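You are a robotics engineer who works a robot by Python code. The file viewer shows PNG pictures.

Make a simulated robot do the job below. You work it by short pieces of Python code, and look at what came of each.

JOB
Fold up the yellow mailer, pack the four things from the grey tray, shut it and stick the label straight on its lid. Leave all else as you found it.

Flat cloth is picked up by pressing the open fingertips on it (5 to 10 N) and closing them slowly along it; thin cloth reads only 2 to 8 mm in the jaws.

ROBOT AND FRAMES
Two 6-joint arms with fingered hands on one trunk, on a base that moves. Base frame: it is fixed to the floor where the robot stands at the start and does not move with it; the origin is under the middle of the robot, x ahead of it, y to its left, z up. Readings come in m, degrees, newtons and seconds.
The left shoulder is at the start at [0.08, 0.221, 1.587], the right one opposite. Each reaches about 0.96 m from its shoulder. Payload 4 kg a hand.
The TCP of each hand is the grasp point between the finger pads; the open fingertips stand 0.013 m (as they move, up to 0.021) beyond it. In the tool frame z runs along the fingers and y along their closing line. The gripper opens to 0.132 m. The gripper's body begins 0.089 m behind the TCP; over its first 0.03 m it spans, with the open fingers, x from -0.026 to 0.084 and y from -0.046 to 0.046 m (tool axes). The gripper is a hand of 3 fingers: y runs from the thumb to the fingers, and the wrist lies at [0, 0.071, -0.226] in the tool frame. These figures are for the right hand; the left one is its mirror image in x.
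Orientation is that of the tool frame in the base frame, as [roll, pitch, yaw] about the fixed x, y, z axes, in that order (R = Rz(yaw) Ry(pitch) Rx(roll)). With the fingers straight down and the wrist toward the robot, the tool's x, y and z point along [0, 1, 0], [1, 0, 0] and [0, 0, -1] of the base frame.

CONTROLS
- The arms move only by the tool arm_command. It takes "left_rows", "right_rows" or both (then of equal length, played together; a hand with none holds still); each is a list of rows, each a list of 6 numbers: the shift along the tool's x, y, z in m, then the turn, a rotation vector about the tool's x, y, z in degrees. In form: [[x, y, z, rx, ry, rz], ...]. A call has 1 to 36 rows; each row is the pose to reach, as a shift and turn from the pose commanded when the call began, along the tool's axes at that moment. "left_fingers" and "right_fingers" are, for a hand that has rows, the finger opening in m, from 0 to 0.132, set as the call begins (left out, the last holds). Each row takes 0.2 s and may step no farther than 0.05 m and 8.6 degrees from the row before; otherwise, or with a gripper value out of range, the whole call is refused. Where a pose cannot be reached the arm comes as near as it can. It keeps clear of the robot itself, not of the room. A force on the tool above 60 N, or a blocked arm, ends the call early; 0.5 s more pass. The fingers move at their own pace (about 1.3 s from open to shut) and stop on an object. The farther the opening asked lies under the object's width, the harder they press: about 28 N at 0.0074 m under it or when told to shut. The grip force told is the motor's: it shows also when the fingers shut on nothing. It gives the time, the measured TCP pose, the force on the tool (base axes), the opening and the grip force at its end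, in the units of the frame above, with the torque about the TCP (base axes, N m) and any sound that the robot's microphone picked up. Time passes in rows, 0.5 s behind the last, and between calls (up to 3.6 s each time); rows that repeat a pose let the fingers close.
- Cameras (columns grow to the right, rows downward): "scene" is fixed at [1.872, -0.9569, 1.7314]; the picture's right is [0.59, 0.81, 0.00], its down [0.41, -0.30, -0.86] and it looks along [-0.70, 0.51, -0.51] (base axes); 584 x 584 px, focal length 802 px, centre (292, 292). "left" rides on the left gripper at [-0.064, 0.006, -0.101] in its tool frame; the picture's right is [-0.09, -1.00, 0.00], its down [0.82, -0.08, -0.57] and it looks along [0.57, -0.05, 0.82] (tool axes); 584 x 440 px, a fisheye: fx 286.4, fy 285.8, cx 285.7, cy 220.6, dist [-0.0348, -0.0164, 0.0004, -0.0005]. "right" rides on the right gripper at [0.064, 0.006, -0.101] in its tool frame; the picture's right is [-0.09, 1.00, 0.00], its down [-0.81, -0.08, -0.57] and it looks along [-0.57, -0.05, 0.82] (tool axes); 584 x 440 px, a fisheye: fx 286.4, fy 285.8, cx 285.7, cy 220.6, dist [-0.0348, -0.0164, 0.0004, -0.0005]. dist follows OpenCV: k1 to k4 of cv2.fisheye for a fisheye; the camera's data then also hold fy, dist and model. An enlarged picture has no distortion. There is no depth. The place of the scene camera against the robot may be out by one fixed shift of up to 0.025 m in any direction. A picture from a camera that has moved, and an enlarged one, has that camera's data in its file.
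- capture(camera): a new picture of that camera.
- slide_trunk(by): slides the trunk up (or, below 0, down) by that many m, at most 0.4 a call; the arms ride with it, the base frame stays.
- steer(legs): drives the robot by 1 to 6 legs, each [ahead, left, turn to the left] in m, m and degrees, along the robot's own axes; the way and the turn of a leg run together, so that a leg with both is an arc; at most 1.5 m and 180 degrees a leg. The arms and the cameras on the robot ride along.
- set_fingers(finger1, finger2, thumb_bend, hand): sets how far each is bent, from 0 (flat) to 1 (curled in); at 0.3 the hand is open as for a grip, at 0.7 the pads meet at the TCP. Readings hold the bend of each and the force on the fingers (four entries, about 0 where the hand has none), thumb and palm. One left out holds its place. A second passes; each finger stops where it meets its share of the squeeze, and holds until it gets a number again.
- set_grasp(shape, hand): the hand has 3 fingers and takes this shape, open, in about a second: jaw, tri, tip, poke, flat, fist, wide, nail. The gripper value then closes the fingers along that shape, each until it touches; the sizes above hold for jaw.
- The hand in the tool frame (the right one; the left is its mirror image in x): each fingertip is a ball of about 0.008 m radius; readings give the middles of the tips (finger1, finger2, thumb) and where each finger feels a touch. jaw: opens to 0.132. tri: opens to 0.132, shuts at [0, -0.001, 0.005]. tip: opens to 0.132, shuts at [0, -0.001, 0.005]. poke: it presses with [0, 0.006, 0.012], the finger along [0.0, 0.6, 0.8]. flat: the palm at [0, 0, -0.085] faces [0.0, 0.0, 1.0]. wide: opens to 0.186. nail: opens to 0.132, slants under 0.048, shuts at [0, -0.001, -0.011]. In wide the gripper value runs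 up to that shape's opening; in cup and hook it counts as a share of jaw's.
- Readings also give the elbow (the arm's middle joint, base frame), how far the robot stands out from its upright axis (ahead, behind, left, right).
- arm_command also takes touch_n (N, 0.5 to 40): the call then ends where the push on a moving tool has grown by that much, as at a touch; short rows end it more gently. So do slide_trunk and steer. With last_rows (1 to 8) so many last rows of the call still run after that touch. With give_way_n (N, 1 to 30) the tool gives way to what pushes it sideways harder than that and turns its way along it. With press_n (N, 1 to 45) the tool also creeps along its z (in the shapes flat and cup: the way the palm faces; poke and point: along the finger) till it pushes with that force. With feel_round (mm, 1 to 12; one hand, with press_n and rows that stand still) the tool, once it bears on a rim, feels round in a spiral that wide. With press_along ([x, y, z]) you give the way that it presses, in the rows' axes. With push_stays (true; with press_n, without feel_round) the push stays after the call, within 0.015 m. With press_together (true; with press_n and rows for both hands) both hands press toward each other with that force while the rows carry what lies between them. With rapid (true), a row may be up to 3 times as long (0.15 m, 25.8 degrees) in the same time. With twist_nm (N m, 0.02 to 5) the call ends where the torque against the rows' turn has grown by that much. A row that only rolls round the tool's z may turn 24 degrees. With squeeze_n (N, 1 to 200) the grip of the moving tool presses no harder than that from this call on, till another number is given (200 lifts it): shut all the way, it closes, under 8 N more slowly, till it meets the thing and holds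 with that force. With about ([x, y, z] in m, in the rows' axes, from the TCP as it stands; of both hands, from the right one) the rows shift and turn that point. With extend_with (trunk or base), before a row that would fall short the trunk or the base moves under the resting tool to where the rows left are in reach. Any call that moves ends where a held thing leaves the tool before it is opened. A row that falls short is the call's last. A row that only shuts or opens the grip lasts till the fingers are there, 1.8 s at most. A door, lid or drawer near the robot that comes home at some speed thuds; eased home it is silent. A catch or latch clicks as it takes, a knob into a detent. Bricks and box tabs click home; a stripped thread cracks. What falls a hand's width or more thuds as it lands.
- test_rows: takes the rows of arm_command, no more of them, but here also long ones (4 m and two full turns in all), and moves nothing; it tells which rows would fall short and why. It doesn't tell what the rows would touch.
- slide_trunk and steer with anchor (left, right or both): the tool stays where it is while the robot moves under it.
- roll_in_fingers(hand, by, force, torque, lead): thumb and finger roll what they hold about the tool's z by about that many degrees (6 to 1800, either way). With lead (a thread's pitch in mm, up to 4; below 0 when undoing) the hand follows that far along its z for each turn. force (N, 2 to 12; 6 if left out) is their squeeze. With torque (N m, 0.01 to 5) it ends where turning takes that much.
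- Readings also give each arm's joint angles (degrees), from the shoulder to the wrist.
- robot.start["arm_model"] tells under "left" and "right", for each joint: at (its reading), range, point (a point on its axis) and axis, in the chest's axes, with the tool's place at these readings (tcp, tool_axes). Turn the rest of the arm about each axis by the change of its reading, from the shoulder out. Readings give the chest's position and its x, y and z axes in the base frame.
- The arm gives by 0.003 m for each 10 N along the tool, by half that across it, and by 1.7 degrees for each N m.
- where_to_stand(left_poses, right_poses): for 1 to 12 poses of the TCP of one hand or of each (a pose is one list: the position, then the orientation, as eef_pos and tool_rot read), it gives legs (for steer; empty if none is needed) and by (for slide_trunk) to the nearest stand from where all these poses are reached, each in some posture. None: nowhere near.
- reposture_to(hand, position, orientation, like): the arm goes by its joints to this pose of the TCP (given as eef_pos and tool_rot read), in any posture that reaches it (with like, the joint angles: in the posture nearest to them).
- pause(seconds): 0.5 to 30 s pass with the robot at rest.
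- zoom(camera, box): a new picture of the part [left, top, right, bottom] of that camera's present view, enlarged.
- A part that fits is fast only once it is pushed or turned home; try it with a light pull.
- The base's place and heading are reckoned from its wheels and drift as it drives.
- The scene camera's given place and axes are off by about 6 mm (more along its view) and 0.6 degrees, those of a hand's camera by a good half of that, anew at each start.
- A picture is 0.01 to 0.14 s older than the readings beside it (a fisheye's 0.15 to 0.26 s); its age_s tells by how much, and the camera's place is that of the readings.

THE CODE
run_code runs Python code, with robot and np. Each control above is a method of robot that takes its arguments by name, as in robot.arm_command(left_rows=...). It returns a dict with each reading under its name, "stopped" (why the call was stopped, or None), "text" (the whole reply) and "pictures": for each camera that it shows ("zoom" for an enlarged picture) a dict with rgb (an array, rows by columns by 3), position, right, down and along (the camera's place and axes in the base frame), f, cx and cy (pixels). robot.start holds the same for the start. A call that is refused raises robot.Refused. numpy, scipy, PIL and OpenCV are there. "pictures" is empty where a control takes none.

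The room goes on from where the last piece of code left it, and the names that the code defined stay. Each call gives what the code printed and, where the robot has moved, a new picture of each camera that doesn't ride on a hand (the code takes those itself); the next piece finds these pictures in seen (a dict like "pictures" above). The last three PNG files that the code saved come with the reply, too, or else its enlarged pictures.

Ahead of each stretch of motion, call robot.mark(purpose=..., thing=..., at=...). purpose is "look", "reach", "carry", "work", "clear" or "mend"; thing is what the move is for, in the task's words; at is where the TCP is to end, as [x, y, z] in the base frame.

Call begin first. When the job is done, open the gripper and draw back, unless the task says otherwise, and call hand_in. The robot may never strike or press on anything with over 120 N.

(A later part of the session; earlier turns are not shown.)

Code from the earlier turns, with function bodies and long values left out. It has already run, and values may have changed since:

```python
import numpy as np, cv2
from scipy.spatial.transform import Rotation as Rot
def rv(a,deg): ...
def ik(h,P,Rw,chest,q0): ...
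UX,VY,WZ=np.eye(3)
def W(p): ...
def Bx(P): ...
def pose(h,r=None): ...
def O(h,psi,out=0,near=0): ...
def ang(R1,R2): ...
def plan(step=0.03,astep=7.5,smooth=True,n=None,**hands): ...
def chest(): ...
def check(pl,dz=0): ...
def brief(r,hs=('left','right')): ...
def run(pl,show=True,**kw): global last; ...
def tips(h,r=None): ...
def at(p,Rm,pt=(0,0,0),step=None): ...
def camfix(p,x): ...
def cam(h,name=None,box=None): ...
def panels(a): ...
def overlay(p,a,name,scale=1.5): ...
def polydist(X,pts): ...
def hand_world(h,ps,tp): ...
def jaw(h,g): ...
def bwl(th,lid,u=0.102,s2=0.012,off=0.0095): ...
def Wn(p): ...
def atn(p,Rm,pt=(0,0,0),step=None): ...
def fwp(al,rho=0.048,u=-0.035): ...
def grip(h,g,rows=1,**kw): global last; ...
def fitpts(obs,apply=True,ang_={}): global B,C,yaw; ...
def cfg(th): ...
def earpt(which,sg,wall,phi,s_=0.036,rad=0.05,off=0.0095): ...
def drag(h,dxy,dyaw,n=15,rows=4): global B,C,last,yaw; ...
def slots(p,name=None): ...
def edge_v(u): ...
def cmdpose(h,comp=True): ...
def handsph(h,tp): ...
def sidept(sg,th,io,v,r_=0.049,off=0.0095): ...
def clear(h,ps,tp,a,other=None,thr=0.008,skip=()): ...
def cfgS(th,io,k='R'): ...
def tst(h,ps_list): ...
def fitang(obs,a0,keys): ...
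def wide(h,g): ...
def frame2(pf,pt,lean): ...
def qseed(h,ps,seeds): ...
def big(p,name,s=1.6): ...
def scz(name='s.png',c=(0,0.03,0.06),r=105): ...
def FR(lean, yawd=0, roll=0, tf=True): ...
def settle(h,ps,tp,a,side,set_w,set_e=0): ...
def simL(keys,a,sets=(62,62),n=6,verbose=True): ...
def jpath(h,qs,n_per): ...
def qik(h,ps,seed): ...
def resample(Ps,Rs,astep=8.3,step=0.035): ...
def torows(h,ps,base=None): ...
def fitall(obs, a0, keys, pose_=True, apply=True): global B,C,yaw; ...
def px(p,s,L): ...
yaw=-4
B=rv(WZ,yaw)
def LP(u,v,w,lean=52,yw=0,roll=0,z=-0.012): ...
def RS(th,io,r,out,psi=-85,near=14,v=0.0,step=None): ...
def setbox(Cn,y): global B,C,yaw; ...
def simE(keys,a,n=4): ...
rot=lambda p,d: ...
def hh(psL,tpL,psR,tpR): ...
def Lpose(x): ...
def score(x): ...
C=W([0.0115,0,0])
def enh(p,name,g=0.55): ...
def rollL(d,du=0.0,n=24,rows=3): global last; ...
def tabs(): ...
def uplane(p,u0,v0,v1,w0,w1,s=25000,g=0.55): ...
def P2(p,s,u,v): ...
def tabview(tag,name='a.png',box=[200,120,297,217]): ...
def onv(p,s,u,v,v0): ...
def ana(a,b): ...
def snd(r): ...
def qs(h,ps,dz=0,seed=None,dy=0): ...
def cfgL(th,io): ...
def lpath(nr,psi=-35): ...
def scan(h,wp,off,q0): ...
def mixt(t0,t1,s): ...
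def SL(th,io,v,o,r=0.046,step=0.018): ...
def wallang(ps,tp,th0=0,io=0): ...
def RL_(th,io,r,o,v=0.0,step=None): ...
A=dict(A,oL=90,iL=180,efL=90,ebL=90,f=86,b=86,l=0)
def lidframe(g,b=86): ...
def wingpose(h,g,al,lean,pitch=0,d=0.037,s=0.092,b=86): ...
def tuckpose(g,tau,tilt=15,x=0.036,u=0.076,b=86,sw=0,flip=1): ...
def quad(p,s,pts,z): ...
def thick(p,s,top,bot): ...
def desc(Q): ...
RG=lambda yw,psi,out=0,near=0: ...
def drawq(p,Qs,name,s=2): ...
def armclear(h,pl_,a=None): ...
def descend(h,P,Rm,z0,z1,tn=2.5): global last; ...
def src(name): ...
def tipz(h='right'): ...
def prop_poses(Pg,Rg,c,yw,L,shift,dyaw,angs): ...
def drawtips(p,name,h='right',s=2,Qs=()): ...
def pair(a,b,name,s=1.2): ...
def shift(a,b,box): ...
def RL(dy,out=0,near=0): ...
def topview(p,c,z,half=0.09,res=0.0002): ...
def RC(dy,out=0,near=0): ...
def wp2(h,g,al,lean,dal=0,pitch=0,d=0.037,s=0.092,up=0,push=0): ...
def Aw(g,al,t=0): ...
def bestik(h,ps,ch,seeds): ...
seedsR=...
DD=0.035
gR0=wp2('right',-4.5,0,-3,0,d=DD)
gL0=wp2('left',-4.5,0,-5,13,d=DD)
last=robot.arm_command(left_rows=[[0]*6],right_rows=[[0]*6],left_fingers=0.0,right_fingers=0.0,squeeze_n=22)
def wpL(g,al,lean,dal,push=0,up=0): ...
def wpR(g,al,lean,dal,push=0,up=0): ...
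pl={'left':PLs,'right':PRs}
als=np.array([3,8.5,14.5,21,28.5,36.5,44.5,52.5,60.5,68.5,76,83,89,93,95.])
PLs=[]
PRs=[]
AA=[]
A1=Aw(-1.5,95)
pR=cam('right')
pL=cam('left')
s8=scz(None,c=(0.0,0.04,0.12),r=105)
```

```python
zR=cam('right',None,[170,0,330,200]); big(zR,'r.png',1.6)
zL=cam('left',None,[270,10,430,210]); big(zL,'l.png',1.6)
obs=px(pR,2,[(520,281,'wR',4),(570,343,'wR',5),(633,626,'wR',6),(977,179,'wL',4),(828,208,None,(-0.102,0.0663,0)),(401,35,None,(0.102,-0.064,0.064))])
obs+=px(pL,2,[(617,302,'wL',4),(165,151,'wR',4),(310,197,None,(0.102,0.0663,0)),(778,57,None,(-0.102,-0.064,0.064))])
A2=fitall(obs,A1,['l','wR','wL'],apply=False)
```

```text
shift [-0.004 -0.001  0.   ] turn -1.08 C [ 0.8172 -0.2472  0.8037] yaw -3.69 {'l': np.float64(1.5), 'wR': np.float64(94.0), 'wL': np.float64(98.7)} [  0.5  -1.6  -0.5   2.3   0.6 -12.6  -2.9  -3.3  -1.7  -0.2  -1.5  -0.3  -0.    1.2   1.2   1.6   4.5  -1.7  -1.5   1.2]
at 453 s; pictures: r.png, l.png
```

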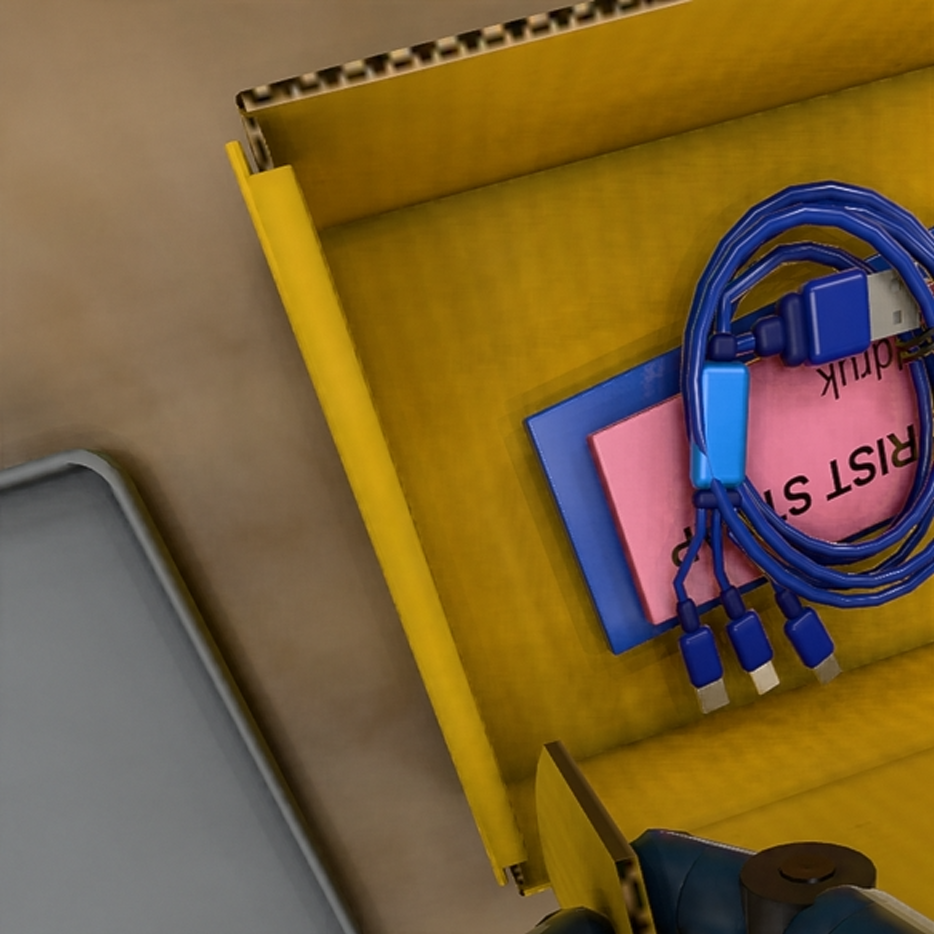

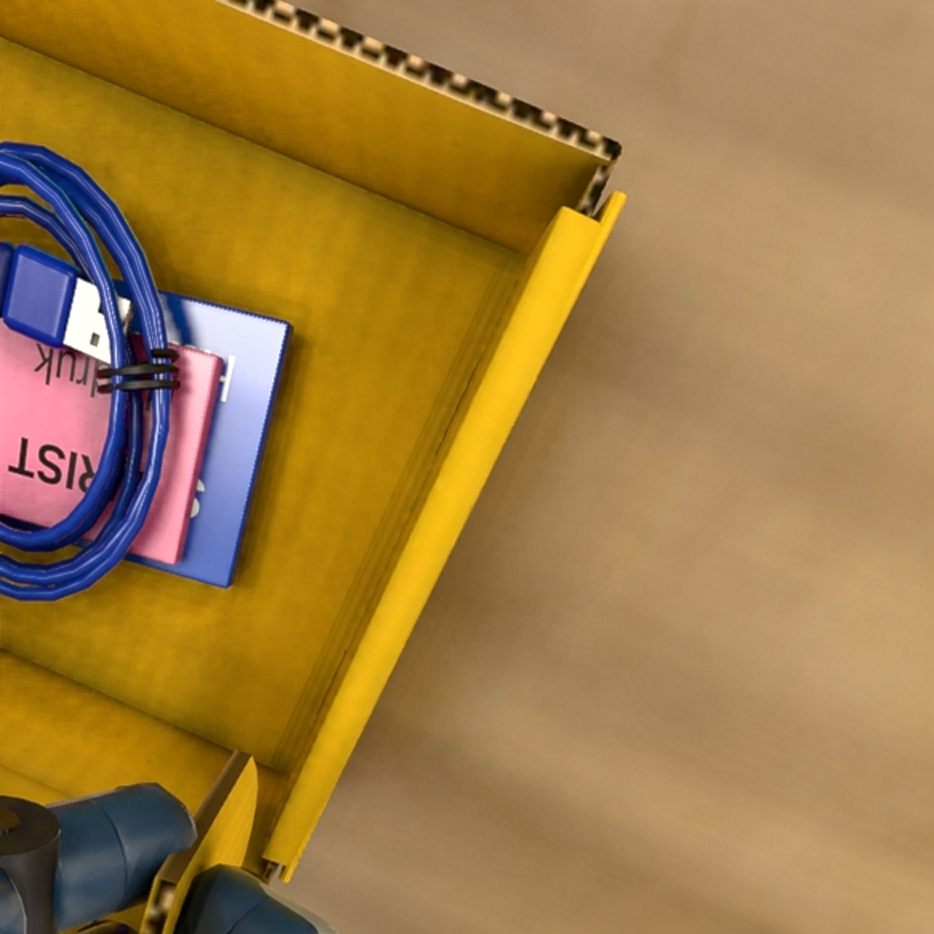

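```python
setbox([0.8170,-0.2472,0.8037],-3.6)
def aboutlid(ps,dg,push,g0):
    Hh,a_,n_=lidframe(g0); Hw=W(Hh); Rr=rv(B[:,0],dg)
    return (Hw+Rr@(ps[0]-B@a_*push-Hw),Rr@ps[1])
g0=-2.5; L0=pose('left'); R0_=pose('right')
dgs=[2,6,11,17,23,29,35,41,46,49,50.5]
PLs=[aboutlid(L0,d,min(0.0025,0.001+d*0.0003),g0) for d in dgs]; PRs=[aboutlid(R0_,d,min(0.0025,0.001+d*0.0003),g0) for d in dgs]
pl={'left':PLs,'right':PRs}; check(pl)
for i in (3,7,10): 
    a=dict(A,l=g0+dgs[i]+4,wR=94,wL=98); print(clear('left',PLs[i],jaw('left',0.0),a,thr=0.02),'|',clear('right',PRs[i],jaw('right',0.0),a,thr=0.02),hh(PLs[i],jaw('left',0),PRs[i],jaw('right',0)))
assert 'every row' in robot.test_rows(left_rows=torows('left',PLs),right_rows=torows('right',PRs))['text']
robot.mark(purpose='work',thing="lower the mailer's lid with its side flaps inside",at=[float(x) for x in PRs[-1][0]])
run(pl); tipz('left'); tipz('right'); print(tips('left'),tips('right'),last['left_ft_torque'],last['right_ft_torque'])
A1=dict(A,l=52,wR=94,wL=98)
pR=cam('right'); pL=cam('left'); overlay(pR,A1,'r.png',2); overlay(pL,A1,'l.png',2)
s8=scz(None,c=(0.0,0.0,0.09),r=90); overlay(s8,A1,'s.png',1.7)
```

```text
left rows 11 err 0.0 min margin (15, array([  -4.,    9.,    0.,   85.,  -24., -100.,  -77.])) end [ -7. -21.   0.  91. -47. -38. -32.]
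right rows 11 err 0.0 min margin (10, array([ -28.,   18.,    0.,   73.,  -19., -105.,  -54.])) end [-50.  -6.   0.  79. -52. -74.  -3.]
every row is in reach
left fingertips at the last pose, as now bent (base frame): [[0.735, -0.27, 0.888], [0.733, -0.254, 0.906], [0.72, -0.262, 0.894]]
right fingertips at the last pose, as now bent (base frame): [[0.905, -0.278, 0.895], [0.909, -0.262, 0.912], [0.92, -0.27, 0.901]]
thT/wL:-2 f2T/wL:0 f1T/wL:2 f2d/wL:4 thd/wL:6 f1d/wL:6 f2p/t:11 | f2T/wR:-5 f1T/wR:-3 f2d/wR:0 f1d/wR:2 thT/wR:3 f2p/t:5 f2p/l:6 (68, 'wrist', 'wrist')
thT/wL:-2 f2T/wL:0 f1T/wL:2 f2d/wL:4 thd/wL:6 f1d/wL:6 f2p/t:11 | f2T/wR:-5 f1T/wR:-3 f2d/wR:0 f1d/wR:2 thT/wR:3 f2p/t:5 f2p/l:6 (68, 'wrist', 'wrist')
thT/wL:-2 f2T/wL:0 f1T/wL:2 f2d/wL:4 thd/wL:6 f1d/wL:6 f2p/t:11 | f2T/wR:-5 f1T/wR:-3 f2d/wR:0 f1d/wR:2 thT/wR:3 f2p/t:5 f2p/l:6 (68, 'wrist', 'wrist')
left tcp [-0.0914 -0.0217  0.0945] F [-1.4161  0.2115  1.1   ] w 0.0016 ff [9.4, 10.8, 0.1, 0.1, 21.2, 0.1]
right tcp [ 0.0978 -0.0204  0.1013] F [ 0.8487 -0.7482  1.4   ] w 0.0007 ff [8.6, 11.9, 0.1, 0.0, 21.0, 0.1]
t 455.9 stopped None ["left joints allow a turn about the tool's z of: [60.0, -270.0]", "right joints allow a turn about the tool's z of: [210.0, -130.0]"]
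tcp [ 0.7244 -0.2631  0.8982] tipz [np.float64(0.8893), np.float64(0.907), np.float64(0.8947)] y [ 0.0063  0.0085 -0.0071] w 0.0016 ff [9.4, 10.8, 0.1, 0.1, 21.2, 0.1]
touch rel (mm) [array([ 0.6, -5.1, -1.3]), array([-0.9, -6. , -2.3]), array([-1.2,  6. ,  2.8])]
tcp [ 0.9133 -0.2737  0.905 ] tipz [np.float64(0.8966), np.float64(0.9134), np.float64(0.9013)] y [ 0.0062  0.0083 -0.0072] w 0.0007 ff [8.6, 11.9, 0.1, 0.0, 21.0, 0.1]
touch rel (mm) [array([-0.2, -5.4,  0.5]), array([ 0.2, -5.9, -1.1]), array([0.7, 5.1, 1.3])]
[[-0.0817 -0.0266  0.0856]
 [-0.0848 -0.0096  0.1033]
 [-0.0976 -0.0202  0.091 ]] [[ 0.0894 -0.026   0.0929]
 [ 0.0903 -0.0096  0.1097]
 [ 0.1039 -0.0174  0.0976]] [-0.02, 0.04, 0.04] [-0.04, -0.1, -0.02]
at 456 s; pictures: scene, r.png, l.png, s.png
```

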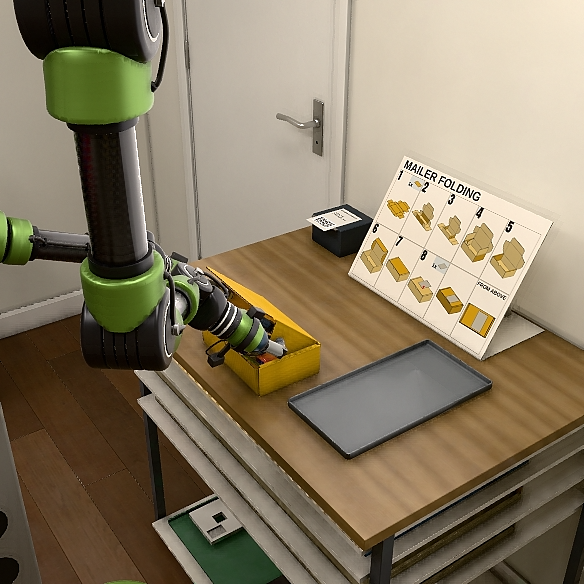

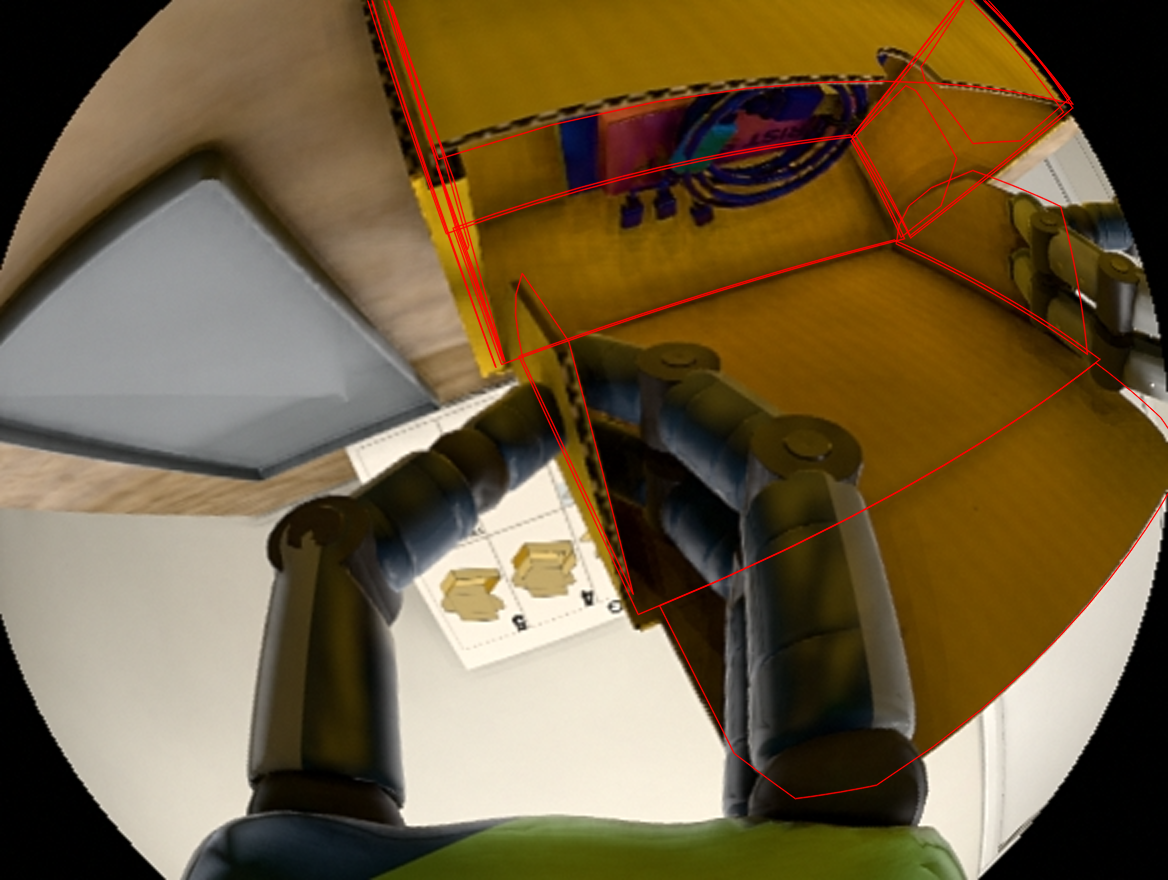

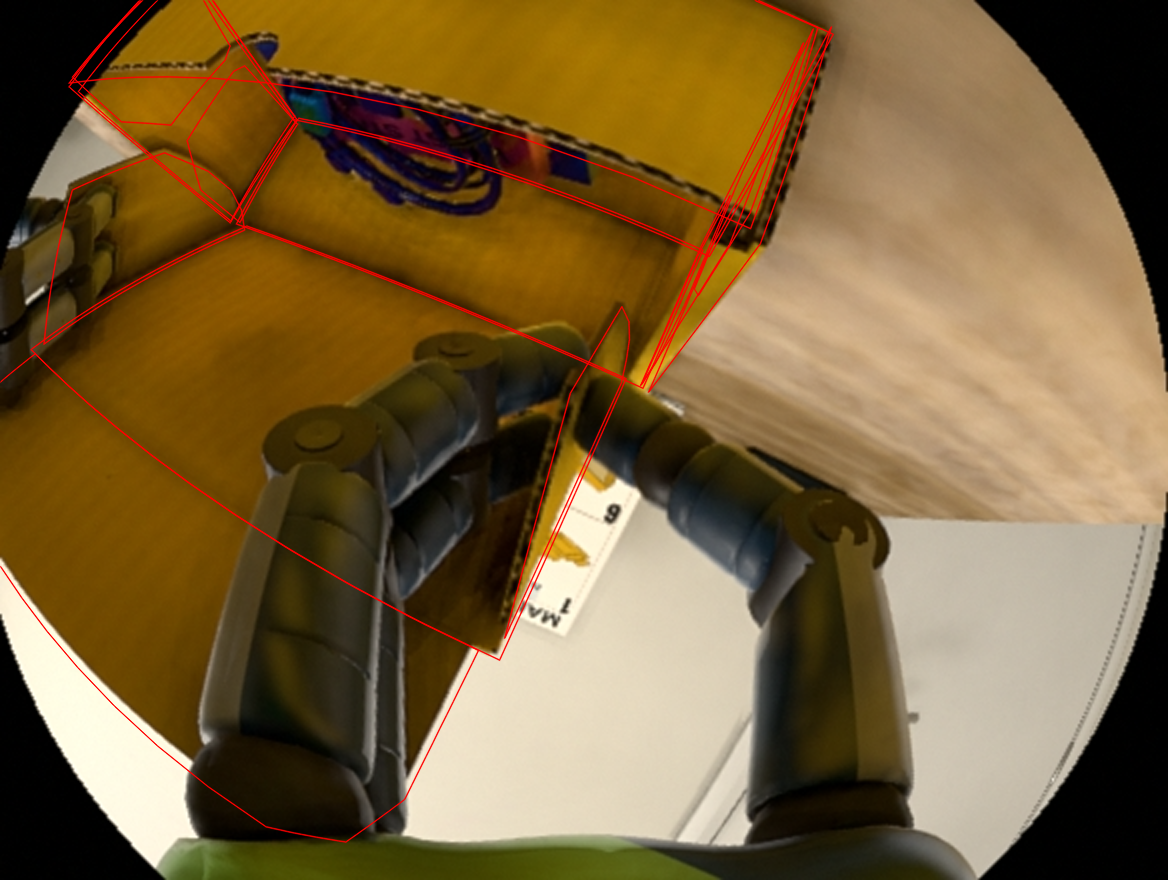

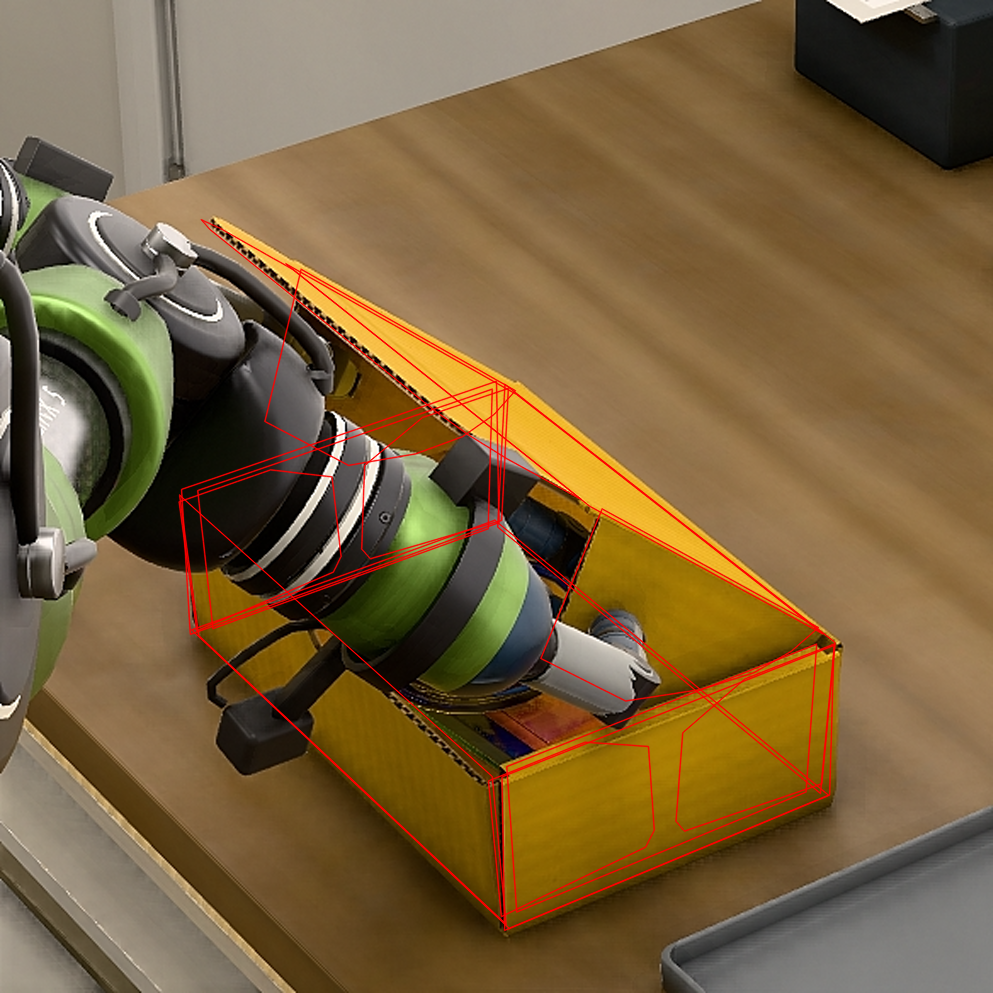

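```python
cp,cR=chest(); ch=(cp,cR)
def Al(g,t=0,f=84): return dict(A,l=g+4,wR=88,wL=88,t=t,f=f)
print('side pinch')
for tilt,sw in ((18,20),(25,25)):
    q=[-20,10,0,80,20,-80,-80]
    for g,tau in ((48,0),(50,40),(52,70),(52,82)):
        ps=tuckpose(g,tau,tilt,sw=sw); q,e,mg=ik('right',*ps,ch,q); print('  ',tilt,sw,g,tau,np.round(q),round(e,4),round(mg),clear('right',ps,jaw('right',0.002),Al(g,tau),thr=0.010))
def cornerpose(h,g,tau,lean,op,x=0.036,u=0.0,yw=0,out=0):
    Hh,a_,n_=lidframe(g); t=np.radians(tau); e=np.cos(t)*a_+np.sin(t)*n_; m=np.sin(t)*a_-np.cos(t)*n_
    return at(Hh+0.131*a_+x*e+0.0095*m+[u,0,0],rv(WZ,yw)@O(h,0,out,lean),[0,op/2+0.008,0.005])
seedsL=[[10,-10,0,90,0,-40,-150],[20,-10,0,90,40,-40,-150],[20,-20,0,90,80,-40,-100],[0,-20,0,90,-40,-40,-150],[20,-20,0,90,0,20,-150]]
print('corner')
for h,sd in (('left',seedsL),('right',seedsR+[[-50,-20,0,80,-60,-30,-90]])):
    for g,tau,lean in ((35,42,5),(52,80,20),(64,103,35),(73,98,38)):
        ps=cornerpose(h,g,tau,lean,0.036); print('  ',h,g,tau,lean,bestik(h,ps,ch,sd),clear(h,ps,jaw(h,0.036),Al(g,tau),thr=0.02))
```

```text
side pinch
   18 20 48 0 [  -9.    3.    0.   80.   36. -104.  -45.] 0.0 11 thT/t:0 f2T/t:1 f1T/t:1 thd/t:3 f1d/t:9 f2d/t:9
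   18 20 50 40 [-15. -13.   0.  90.  30. -60. -65.] 0.0 53 thT/t:0 f1T/t:1 f2T/t:1 thd/t:3 f1d/t:9 f2d/t:9
   18 20 52 70 [ -19.  -16.    0.   77.   52.  -18. -101.] 0.0 50 thT/t:0 f2T/t:1 f1T/t:1 thd/t:3 f2d/t:9 f1d/t:9
   18 20 52 82 [ -20.  -13.    0.   68.  117.  -12. -171.] 0.0 1 thT/t:0 thd/wR:0 f2T/t:1 f1T/t:1 thd/t:3 f2d/t:9 f1d/t:9
   25 25 48 0 [ -12.    5.    0.   82.   31. -109.  -38.] 0.0 6 thT/t:0 f1T/t:0 f2T/t:0 thd/t:2 f1d/t:9 f2d/t:9
   25 25 50 40 [-20. -15.   0.  95.  19. -63. -49.] 0.0 51 thT/t:0 f1T/t:0 f2T/t:0 thd/t:2 f1d/t:9 f2d/t:9
   25 25 52 70 [-27. -18.   0.  82.   6. -17. -48.] 0.0 48 thT/t:0 f2T/t:0 f1T/t:0 thd/t:2 f2d/t:9 f1d/t:9
   25 25 52 82 [ -29.  -16.    0.   72.   67.    3. -112.] 0.0 50 thT/t:0 f1T/t:0 f2T/t:0 thd/t:2 thd/wR:4 f2d/t:9 f1d/t:9
corner
   left 35 42 5 (array([ -20.,   -8.,    0.,  108.,  -16.,  -57., -158.]), np.float64(0.0), 14) f1T/t:2 f2T/t:2 f1d/t:7 f2d/t:7
   left 52 80 20 (array([ -27.,  -19.,    0.,  102.,  -42.,  -33., -130.]), np.float64(0.0), 42) f1T/t:2 f2T/t:2 thT/l:4 thT/t:7 f1d/t:11 f2d/t:11 thd/l:13
   left 64 103 35 (array([-32., -21.,   0.,  90., -97., -29., -74.]), np.float64(0.0), 45) f1T/t:2 f2T/t:2 thT/l:2 thd/l:10 f1d/t:11 f2d/t:11 thT/t:16
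   left 73 98 38 (array([ -34.,  -20.,    0.,   84., -109.,  -33.,  -60.]), np.float64(0.0), 46) f1T/f:-3 f2T/f:-3 f1d/f:-1 f2d/f:-1 thT/l:0 f2T/t:2 f1T/t:2
   right 35 42 5 (array([ -47.,   10.,    0.,   86.,  -35.,  -68., -126.]), np.float64(0.0), 46) f1T/t:2 f2T/t:2 f2d/t:7 f1d/t:7
   right 52 80 20 (array([ -56.,    4.,    0.,   80.,  -58.,  -60., -101.]), np.float64(0.0), 51) f1T/t:2 f2T/t:2 thT/l:4 thT/t:7 f1d/t:11 f2d/t:11 thd/l:13
   right 64 103 35 (array([-62.,   4.,   0.,  66., -83., -61., -75.]), np.float64(0.0), 45) f1T/t:2 f2T/t:2 thT/l:2 thd/l:10 f1d/t:11 f2d/t:11 thT/t:16
   right 73 98 38 (array([-64.,   6.,   0.,  58., -89., -64., -67.]), np.float64(0.0), 43) f2T/f:-3 f1T/f:-3 f1d/f:-1 f2d/f:-1 thT/l:0 f1T/t:2 f2T/t:2
at 456 s; pictures: none, as the robot has not moved
```

```python
def mind(h,ps,tp,a,ex=()):
    nm,X,Rr=hand_world(h,ps,tp); out=[]
    D=np.min([polydist(X,pts) for pts in panels(a).values()],0)-Rr; D=np.minimum(D,X[:,2]+0.003-Rr)
    return min(d for d,n in zip(D,nm) if n not in ex)
rng=np.random.default_rng(0); res=[]
tpc=jaw('left',0.0)
for k in range(900):
    psi=rng.uniform(-120,40); out=rng.uniform(0,60); near=rng.uniform(-35,15); u=rng.uniform(-0.06,-0.02); w=rng.uniform(0.042,0.052)
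    Rm=O('left',psi,out,near); Tl=np.array([B.T@Rm@np.array(t) for t in tpc]); i=Tl[:,1].argmin()
    ps=at([u,0.0673+w*0.07+0.001+0.0085,w],Rm,tpc[i])
    c=min(mind('left',ps,tpc,Al(g,80),ex=('f1T','f2T','thT','f1d','f2d','thd')) for g in (32,60,90))
    c2=min(mind('left',ps,tpc,Al(g,80),ex=('f1T','f2T','thT')) for g in (32,90))
    if c<0.005 or c2<-0.0005: continue
    q,e,mg=ik('left',*ps,ch,[0,20,0,60,-20,-70,-100])
    res.append((round(e,4),round(psi),round(out),round(near),round(u,3),round(w,3),i,round(c*1000),round(c2*1000),np.round(q),round(mg)))
print(len(res)); ok=[r for r in res if r[0]<0.001]; print(len(ok))
for r in sorted(ok,key=lambda r:-r[9][3])[:12]: print(r)
for r in sorted(res,key=lambda r:r[0])[len(ok):len(ok)+6]: print(r)
for tl,sws in (((20,22,24,25),(20,14,8,4)),((18,20,22,22),(20,14,10,10))):
    q=[-20,10,0,80,20,-80,-80]
    for (g,tau),tilt,sw in zip(((48,0),(48,40),(48,68),(48,82)),tl,sws):
        ps=tuckpose(g,tau,tilt,sw=sw); q,e,mg=ik('right',*ps,ch,q); print('  ',tilt,sw,g,tau,np.round(q),round(e,4),round(mg),clear('right',ps,jaw('right',0.002),Al(g,tau),thr=0.008))
```

```text
134
0
(np.float64(0.0015), -77, 24, -10, -0.053, 0.046, np.int64(0), 8, 0, array([ -4.,  41.,   0.,  12., -18., -56., -90.]), 10)
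(np.float64(0.0044), -100, 51, 6, -0.055, 0.051, np.int64(0), 7, 0, array([   9.,   38.,    0.,   12.,   13.,  -52., -102.]), 10)
(np.float64(0.0046), -88, 26, -9, -0.052, 0.05, np.int64(0), 6, 1, array([ -3.,  42.,   0.,  12., -16., -62., -83.]), 10)
(np.float64(0.005), -89, 32, -9, -0.056, 0.052, np.int64(0), 10, 1, array([  0.,  41.,   0.,  12., -10., -60., -88.]), 10)
(np.float64(0.0051), -110, 13, -5, -0.058, 0.052, np.int64(0), 7, 0, array([ -7.,  42.,   0.,  12., -23., -75., -57.]), 10)
(np.float64(0.0054), -85, 5, -7, -0.052, 0.043, np.int64(0), 5, 0, array([-12.,  41.,   0.,  12., -37., -67., -68.]), 10)
   20 20 48 0 [ -10.    4.    0.   80.   35. -105.  -45.] 0.0 10 thT/t:0 f2T/t:1 f1T/t:1 thd/t:3
   22 14 48 40 [-14. -10.   0.  91.  26. -70. -67.] 0.0 45 thT/t:0 f2T/t:0 f1T/t:0 thd/t:2
   24 8 48 68 [-17. -15.   0.  88.  25. -40. -83.] 0.0 51 thT/t:0 f1T/t:0 f2T/t:0 thd/t:2
   25 4 48 82 [-18. -15.   0.  84.  26. -25. -94.] 0.0 51 thT/t:0 f1T/t:0 f2T/t:0 thd/wR:0 thd/t:2
   18 20 48 0 [  -9.    3.    0.   80.   36. -104.  -45.] 0.0 11 thT/t:0 f2T/t:1 f1T/t:1 thd/t:3
   20 14 48 40 [-13. -10.   0.  90.  29. -69. -69.] 0.0 46 thT/t:0 f2T/t:1 f1T/t:1 thd/t:3
   22 10 48 68 [-16. -15.   0.  86.  29. -38. -86.] 0.0 51 thT/t:0 f1T/t:0 f2T/t:0 thd/t:2
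   22 10 48 82 [ -18.  -15.    0.   80.   41.  -20. -104.] 0.0 51 thT/t:0 thd/wR:0 f1T/t:0 f2T/t:0 thd/t:2
at 456 s; pictures: none, as the robot has not moved
```

```python
P0,R0=pose('right'); gN=48
Tg=tuckpose(gN,0,20,sw=20)
back=lambda ps,d:(ps[0]-ps[1][:,2]*d,ps[1])
Sl=Rot.from_matrix([R0,Tg[1]]); from scipy.spatial.transform import Slerp
sl=Slerp([0,1],Sl); Rm_=lambda f: sl([f]).as_matrix()[0]
print(ang(R0,Tg[1]))
Hh,a_,n_=lidframe(gN); Ux=np.array([1.,0,0])
lp=lambda u,s,d: W(Hh+u*Ux+s*a_+d*n_)
wr=[(P0-R0[:,2]*0.004,R0,0.003),(lp(0.104,0.126,0.036),Rm_(0.03),0.018),(lp(0.135,0.152,0.032),Rm_(0.35)),(lp(0.138,0.178,0.004),Rm_(0.8)),back(Tg,0.04)]
pl=plan(right=wr,step=0.03,astep=8.2); check(pl)
for i,ps in enumerate(pl['right']): print(np.round(Bx(ps[0]),3),clear('right',ps,jaw('right',min(0.03,0.012*(i+1))),dict(Al(gN,0),wL=98),other=('left',pose('left'),jaw('left',0)),thr=0.01))
print(armclear('right',pl['right'],Al(gN,0)))
```

```text
91.00493957295136
right rows 14 err 0.0 min margin (4, array([  -5.,    2.,    0.,   85.,   34., -111.,  -47.])) end [  -5.    2.    0.   85.   34. -111.  -47.]
every row is in reach
right fingertips at the last pose, as now bent (base frame): [[0.92, -0.31, 1.007], [0.928, -0.292, 0.993], [0.929, -0.311, 0.992]]
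[ 0.098 -0.022  0.103] f2T/wR:4 f2p/t:4 thT/wR:5 f2d/l:6 f2d/t:7 f2d/wR:8 f1T/wR:8
[ 0.1   -0.031  0.109] f2p/t:4 f2d/t:6 f2d/l:7 f2T/wR:7 f2T/l:9
[ 0.104 -0.046  0.12 ] f2p/t:4 f2d/t:7 f2T/wR:9 f2d/l:10
[ 0.112 -0.053  0.126] f2p/t:-3 f2d/t:1 f2T/t:9 f2T/wR:10 f2T/l:10
[ 0.123 -0.059  0.131] f2d/t:1 f2p/t:5
[ 0.133 -0.062  0.136] f2d/t:9
[ 0.135 -0.063  0.143] 
[ 0.136 -0.063  0.15 ] 
[ 0.137 -0.063  0.157] 
[ 0.138 -0.063  0.165] 
[ 0.138 -0.063  0.173] 
[ 0.137 -0.063  0.18 ] 
[ 0.129 -0.059  0.187] 
[ 0.115 -0.053  0.194] 
[99, 109, 128, 137, 148, 159, 168, 178, 188, 199, 209, 218, 220, 216]
at 456 s; pictures: scene
```

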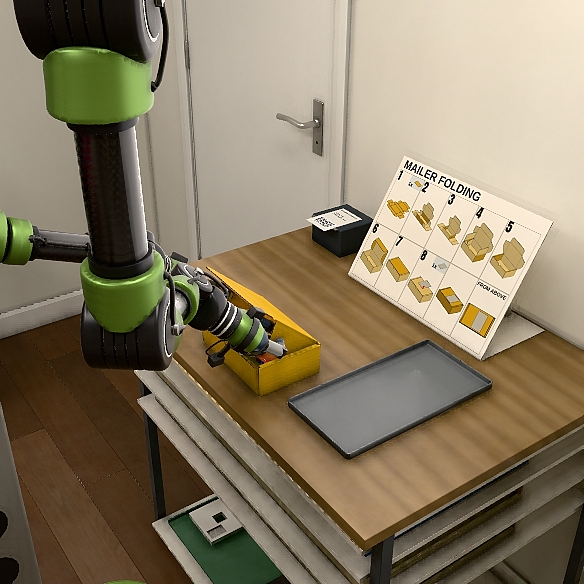

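```python
wr=[(P0-R0[:,2]*0.004,R0,0.003),(lp(0.104,0.126,0.040),Rm_(0.0),0.018),(lp(0.138,0.150,0.040),Rm_(0.27)),(lp(0.140,0.178,0.006),Rm_(0.78)),back(Tg,0.04)]
pl=plan(right=wr,step=0.03,astep=8.2); check(pl)
cl=[clear('right',ps,jaw('right',min(0.03,0.012*(i+1))),dict(Al(gN,0),wL=98),thr=0.006) for i,ps in enumerate(pl['right'])]; print(cl)
robot.mark(purpose='reach',thing="front flap of the mailer's lid",at=[float(x) for x in Tg[0]])
run(pl,right_fingers=0.03); brief(last,['left']); tipz('left')
A1=dict(A,l=52,wR=88,wL=98,f=84)
pR=cam('right'); overlay(pR,A1,'r.png',2)
s8=scz(None,c=(0.0,-0.01,0.11),r=90); overlay(s8,A1,'s.png',1.7)
```

```text
right rows 15 err 0.0 min margin (4, array([  -5.,    2.,    0.,   85.,   34., -111.,  -47.])) end [  -5.    2.    0.   85.   34. -111.  -47.]
every row is in reach
right fingertips at the last pose, as now bent (base frame): [[0.92, -0.31, 1.007], [0.928, -0.292, 0.993], [0.929, -0.311, 0.992]]
['f2T/wR:4 f2p/t:4 thT/wR:5', 'f2p/t:6', '', '', '', '', '', '', '', '', '', '', '', '', '']
right tcp [ 0.1161 -0.0507  0.1936] F [ 0.6798  0.3434 -1.3   ] w 0.0291 ff [0.0, 0.1, 0.0, 0.0, 0.1, 0.0]
t 459.5 stopped None ["right joints allow a turn about the tool's z of: [10.0, -120.0]"]
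left tcp [-0.0897 -0.0228  0.0931] F [-0.8487  0.7482  1.3   ] w 0.0016 ff [8.7, 12.6, 0.0, 0.1, 20.9, 0.0]
t 459.5 stopped None ["right joints allow a turn about the tool's z of: [10.0, -120.0]"]
tcp [ 0.726  -0.2643  0.8968] tipz [np.float64(0.8879), np.float64(0.9056), np.float64(0.8923)] y [ 0.0063  0.0085 -0.0075] w 0.0016 ff [8.7, 12.6, 0.0, 0.1, 20.9, 0.0]
touch rel (mm) [array([ 1. , -6.2, -1.5]), array([-0.4, -5.7, -2. ]), array([-1.2,  6.2,  0.6])]
at 460 s; pictures: scene, r.png, s.png
```

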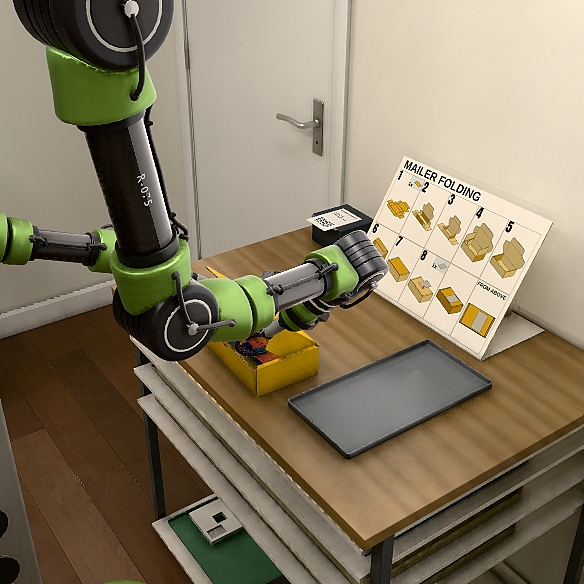

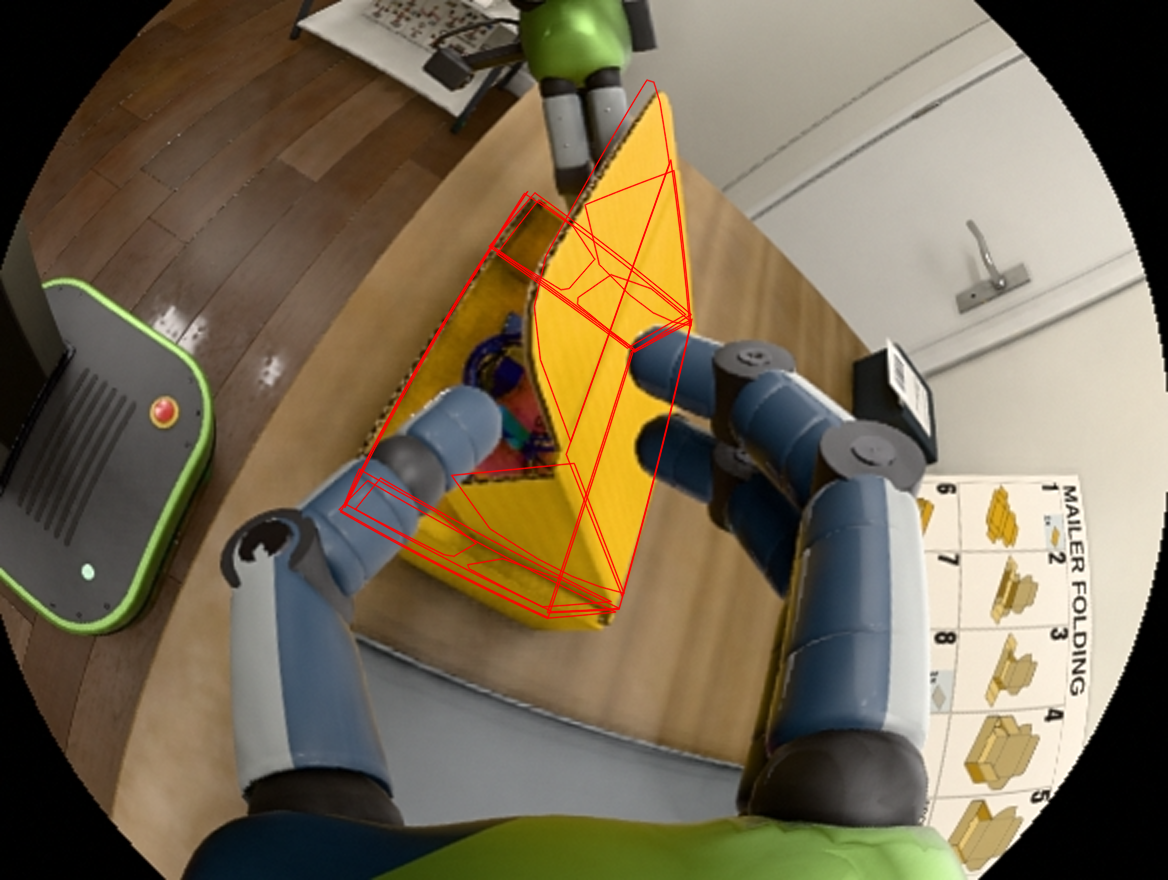

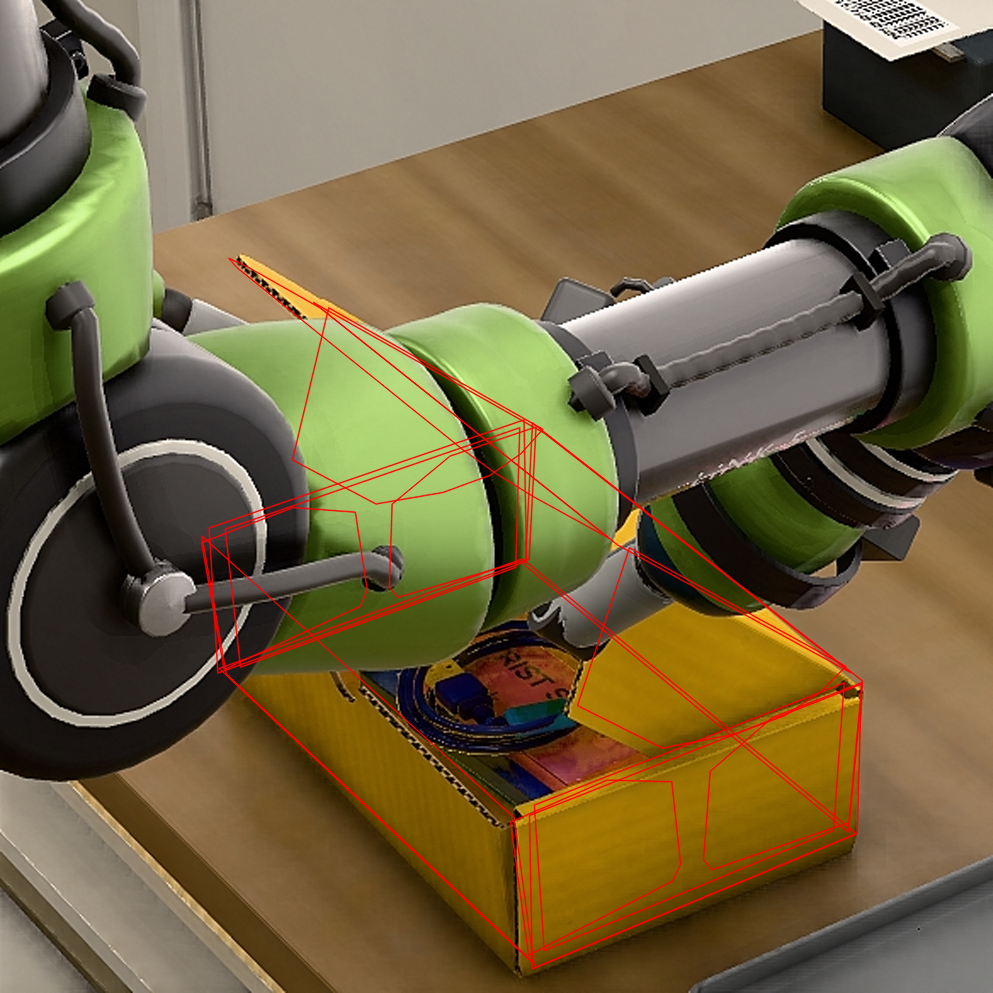

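```python
obs=px(pR,2,[(456,481,'wR',5),(557,475,'wR',6),(559,452,'t',1),(611,620,'l',1),(690,325,'l',0),(659,94,'t',5),(527,305,'t',4)])
obs+=px(s8,1.7,[(521,976,None,(0.1095,-0.0685,-0.003)),(853,847,None,(0.110,0.0685,-0.003)),(566,710,'wR',5),(238,256,'t',5)])
A2=fitall(obs,dict(A1),['l','wR'],apply=False)
obs=px(pR,2,[(456,481,'wR',5),(557,475,'wR',6),(559,452,'t',1),(611,620,'l',1),(690,325,'l',0),(659,94,'t',5),(527,305,'t',4)])
A2=fitall(obs,dict(A1),['l'],apply=False)
print(tips('left'))
```

```text
shift [ 0.0043 -0.0013  0.    ] turn -1.67 C [ 0.8212 -0.2488  0.8037] yaw -5.27 {'l': np.float64(52.0), 'wR': np.float64(90.4)} [ -7.2  -5.    1.9  -4.5  -0.8  -4.2   0.7  -8.   -0.2   4.7  -5.9  -6.    3.  -25.9   3.3   4.4   4.1   3.8   1.   -0.2   2.5   7.6]
shift [0.0078 0.0039 0.    ] turn -3.5 C [ 0.825  -0.2438  0.8037] yaw -7.1 {'l': np.float64(52.7)} [ -8.2   1.2   0.9   0.2  -1.6   0.5   0.7  -2.3   3.3  11.1  -2.4  -0.4   2.6 -21.4]
[[-0.0801 -0.0278  0.0842]
 [-0.0831 -0.0107  0.1019]
 [-0.0959 -0.0194  0.0886]]
at 460 s; pictures: none, as the robot has not moved
```

```python
q_=quad(s8,1.7,[(521,976),(853,847),(330,790)],C[2]-0.003); print(q_, [Bx(p_) for p_ in q_], np.degrees(np.arctan2(*(q_[1]-q_[0])[[1,0]]))-90, np.degrees(np.arctan2(*(q_[0]-q_[2])[[1,0]])))
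obs=px(pR,2,[(456,481,'wR',5),(557,475,'wR',6),(559,452,'t',1),(611,620,'l',1),(690,325,'l',0),(659,94,'t',5)])
A2=fitall(obs,dict(A1),['l','wR'],apply=True)
overlay(pR,A2,'r.png',2); pL=cam('left'); overlay(pL,A2,'l.png',2); print(tips('left'))
```

```text
[[ 0.9196 -0.3261  0.8007]
 [ 0.9327 -0.1902  0.8007]
 [ 0.7906 -0.3164  0.8007]] [array([ 0.1073, -0.0723, -0.003 ]), array([ 0.1118,  0.0642, -0.003 ]), array([-0.022 , -0.0707, -0.003 ])] -5.504172333293624 -4.315180159773497
shift [0.008  0.0031 0.    ] turn -3.51 C [ 0.8252 -0.2446  0.8037] yaw -7.11 {'l': np.float64(51.9), 'wR': np.float64(89.3)} [-7.3 -0.6  2.3  0.3 -0.2  0.5  0.1 -2.4  2.9 10.9 -0.5 -0.9]
[[-0.086  -0.0362  0.0842]
 [-0.0901 -0.0193  0.1019]
 [-0.1023 -0.0288  0.0886]]
at 460 s; pictures: r.png, l.png
```

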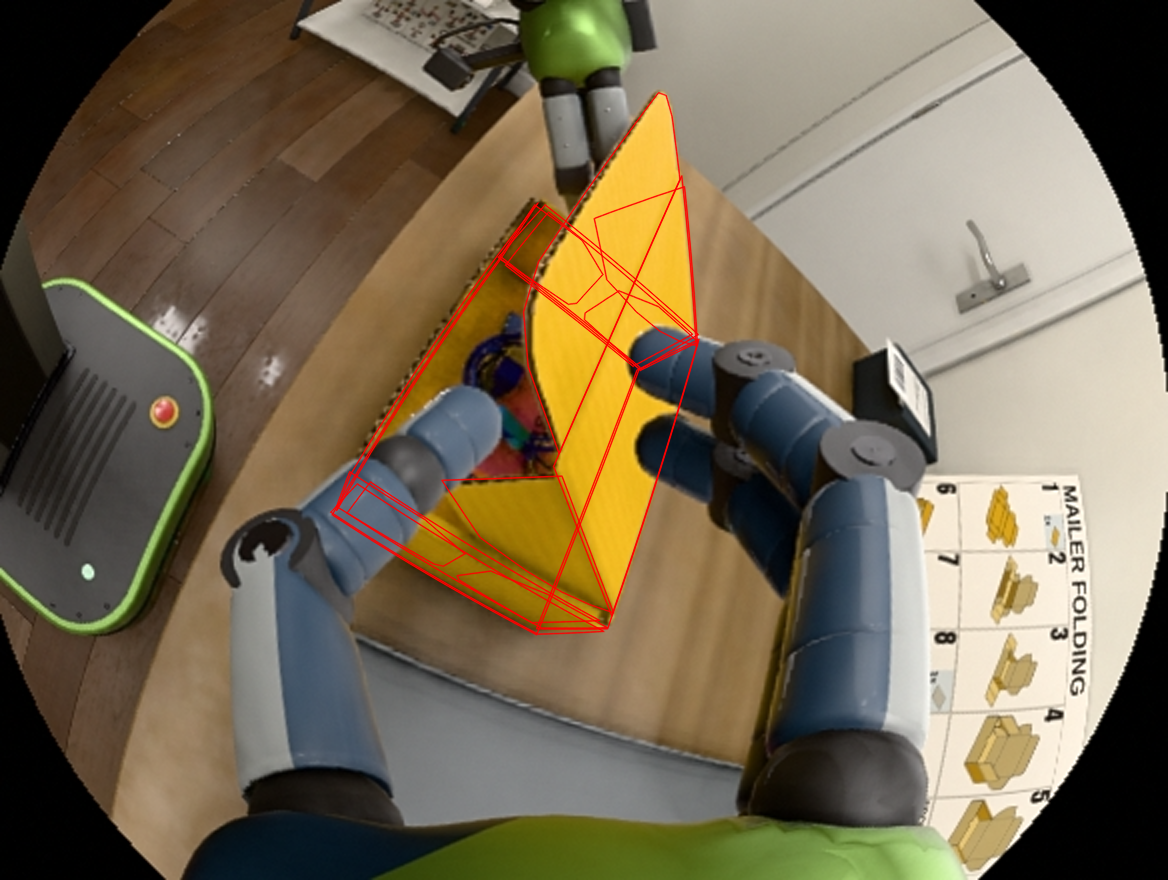

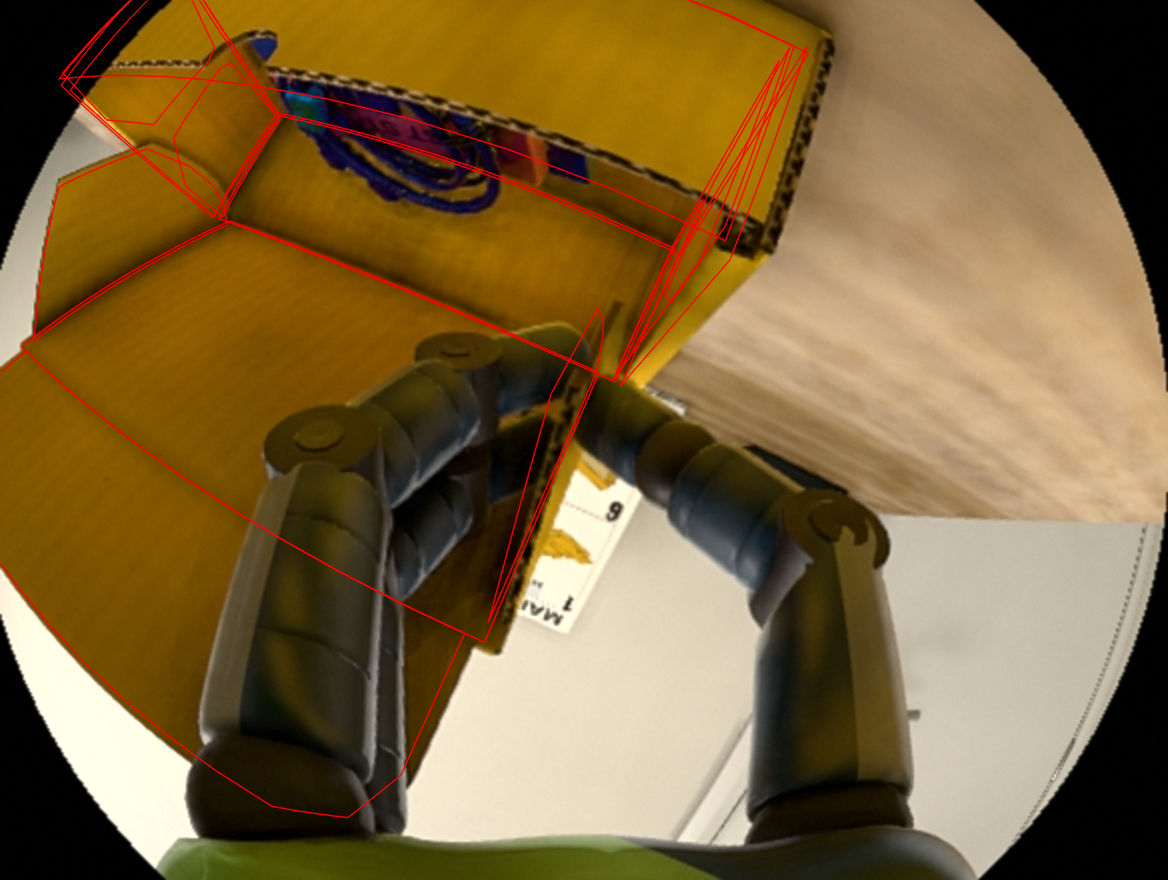

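```python
setbox([0.820,-0.2475,0.8037],-5.3); gN=48.3
Tg=tuckpose(gN,0,20,sw=20,u=0.075)
pl=plan(right=[back(Tg,0.02),Tg],step=0.012); print(tst('right',pl['right']))
run(pl,right_fingers=0.02)
last=robot.arm_command(right_rows=[[0]*6],right_fingers=0.0,squeeze_n=26); brief(last); tipz('right'); print(tips('right'))
A1=dict(A,l=gN+4,wR=89,wL=96,f=84)
pR=cam('right'); overlay(pR,A1,'r.png',2)
Hh,a_,n_=lidframe(gN); print([(round((t-Hh)@a_-0.131,4),round((t-Hh)@n_,4)) for t in tips('right')])
```

```text
every row is in reach
right tcp [ 0.0777 -0.0534  0.1756] F [-0.0647  0.697  -0.2   ] w 0.0195 ff [0.0, 0.0, 0.0, 0.0, 0.0, 0.0]
t 461.0 stopped None ["right joints allow a turn about the tool's z of: [220.0, -120.0]"]
left tcp [-0.0923 -0.0254  0.0929] F [ 0.8797 -0.8223  1.9   ] w 0.0015 ff [8.9, 12.9, 0.0, 0.0, 21.1, 0.0]
right tcp [ 0.0784 -0.0519  0.1758] F [-1.8498  1.5357  0.6   ] w 0.0014 ff [12.7, 12.5, 0.0, 0.1, 24.9, 0.0]
t 462.4 stopped None ["right joints allow a turn about the tool's z of: [220.0, -120.0]"]
tcp [ 0.8933 -0.3064  0.9795] tipz [np.float64(0.9895), np.float64(0.9738), np.float64(0.9731)] y [ 0.0072  0.0067 -0.008 ] w 0.0014 ff [12.7, 12.5, 0.0, 0.1, 24.9, 0.0]
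touch rel (mm) [array([-0.3, -4.6,  1.9]), array([ 1.3, -5.9,  0.4]), array([-1.1,  5.3, -2.7])]
[[ 0.0685 -0.055   0.1858]
 [ 0.0755 -0.0388  0.1701]
 [ 0.0777 -0.0578  0.1694]]
[(np.float64(0.0459), np.float64(-0.0081)), (np.float64(0.0233), np.float64(-0.0072)), (np.float64(0.0371), np.float64(0.006))]
at 462 s; pictures: scene, r.png
```

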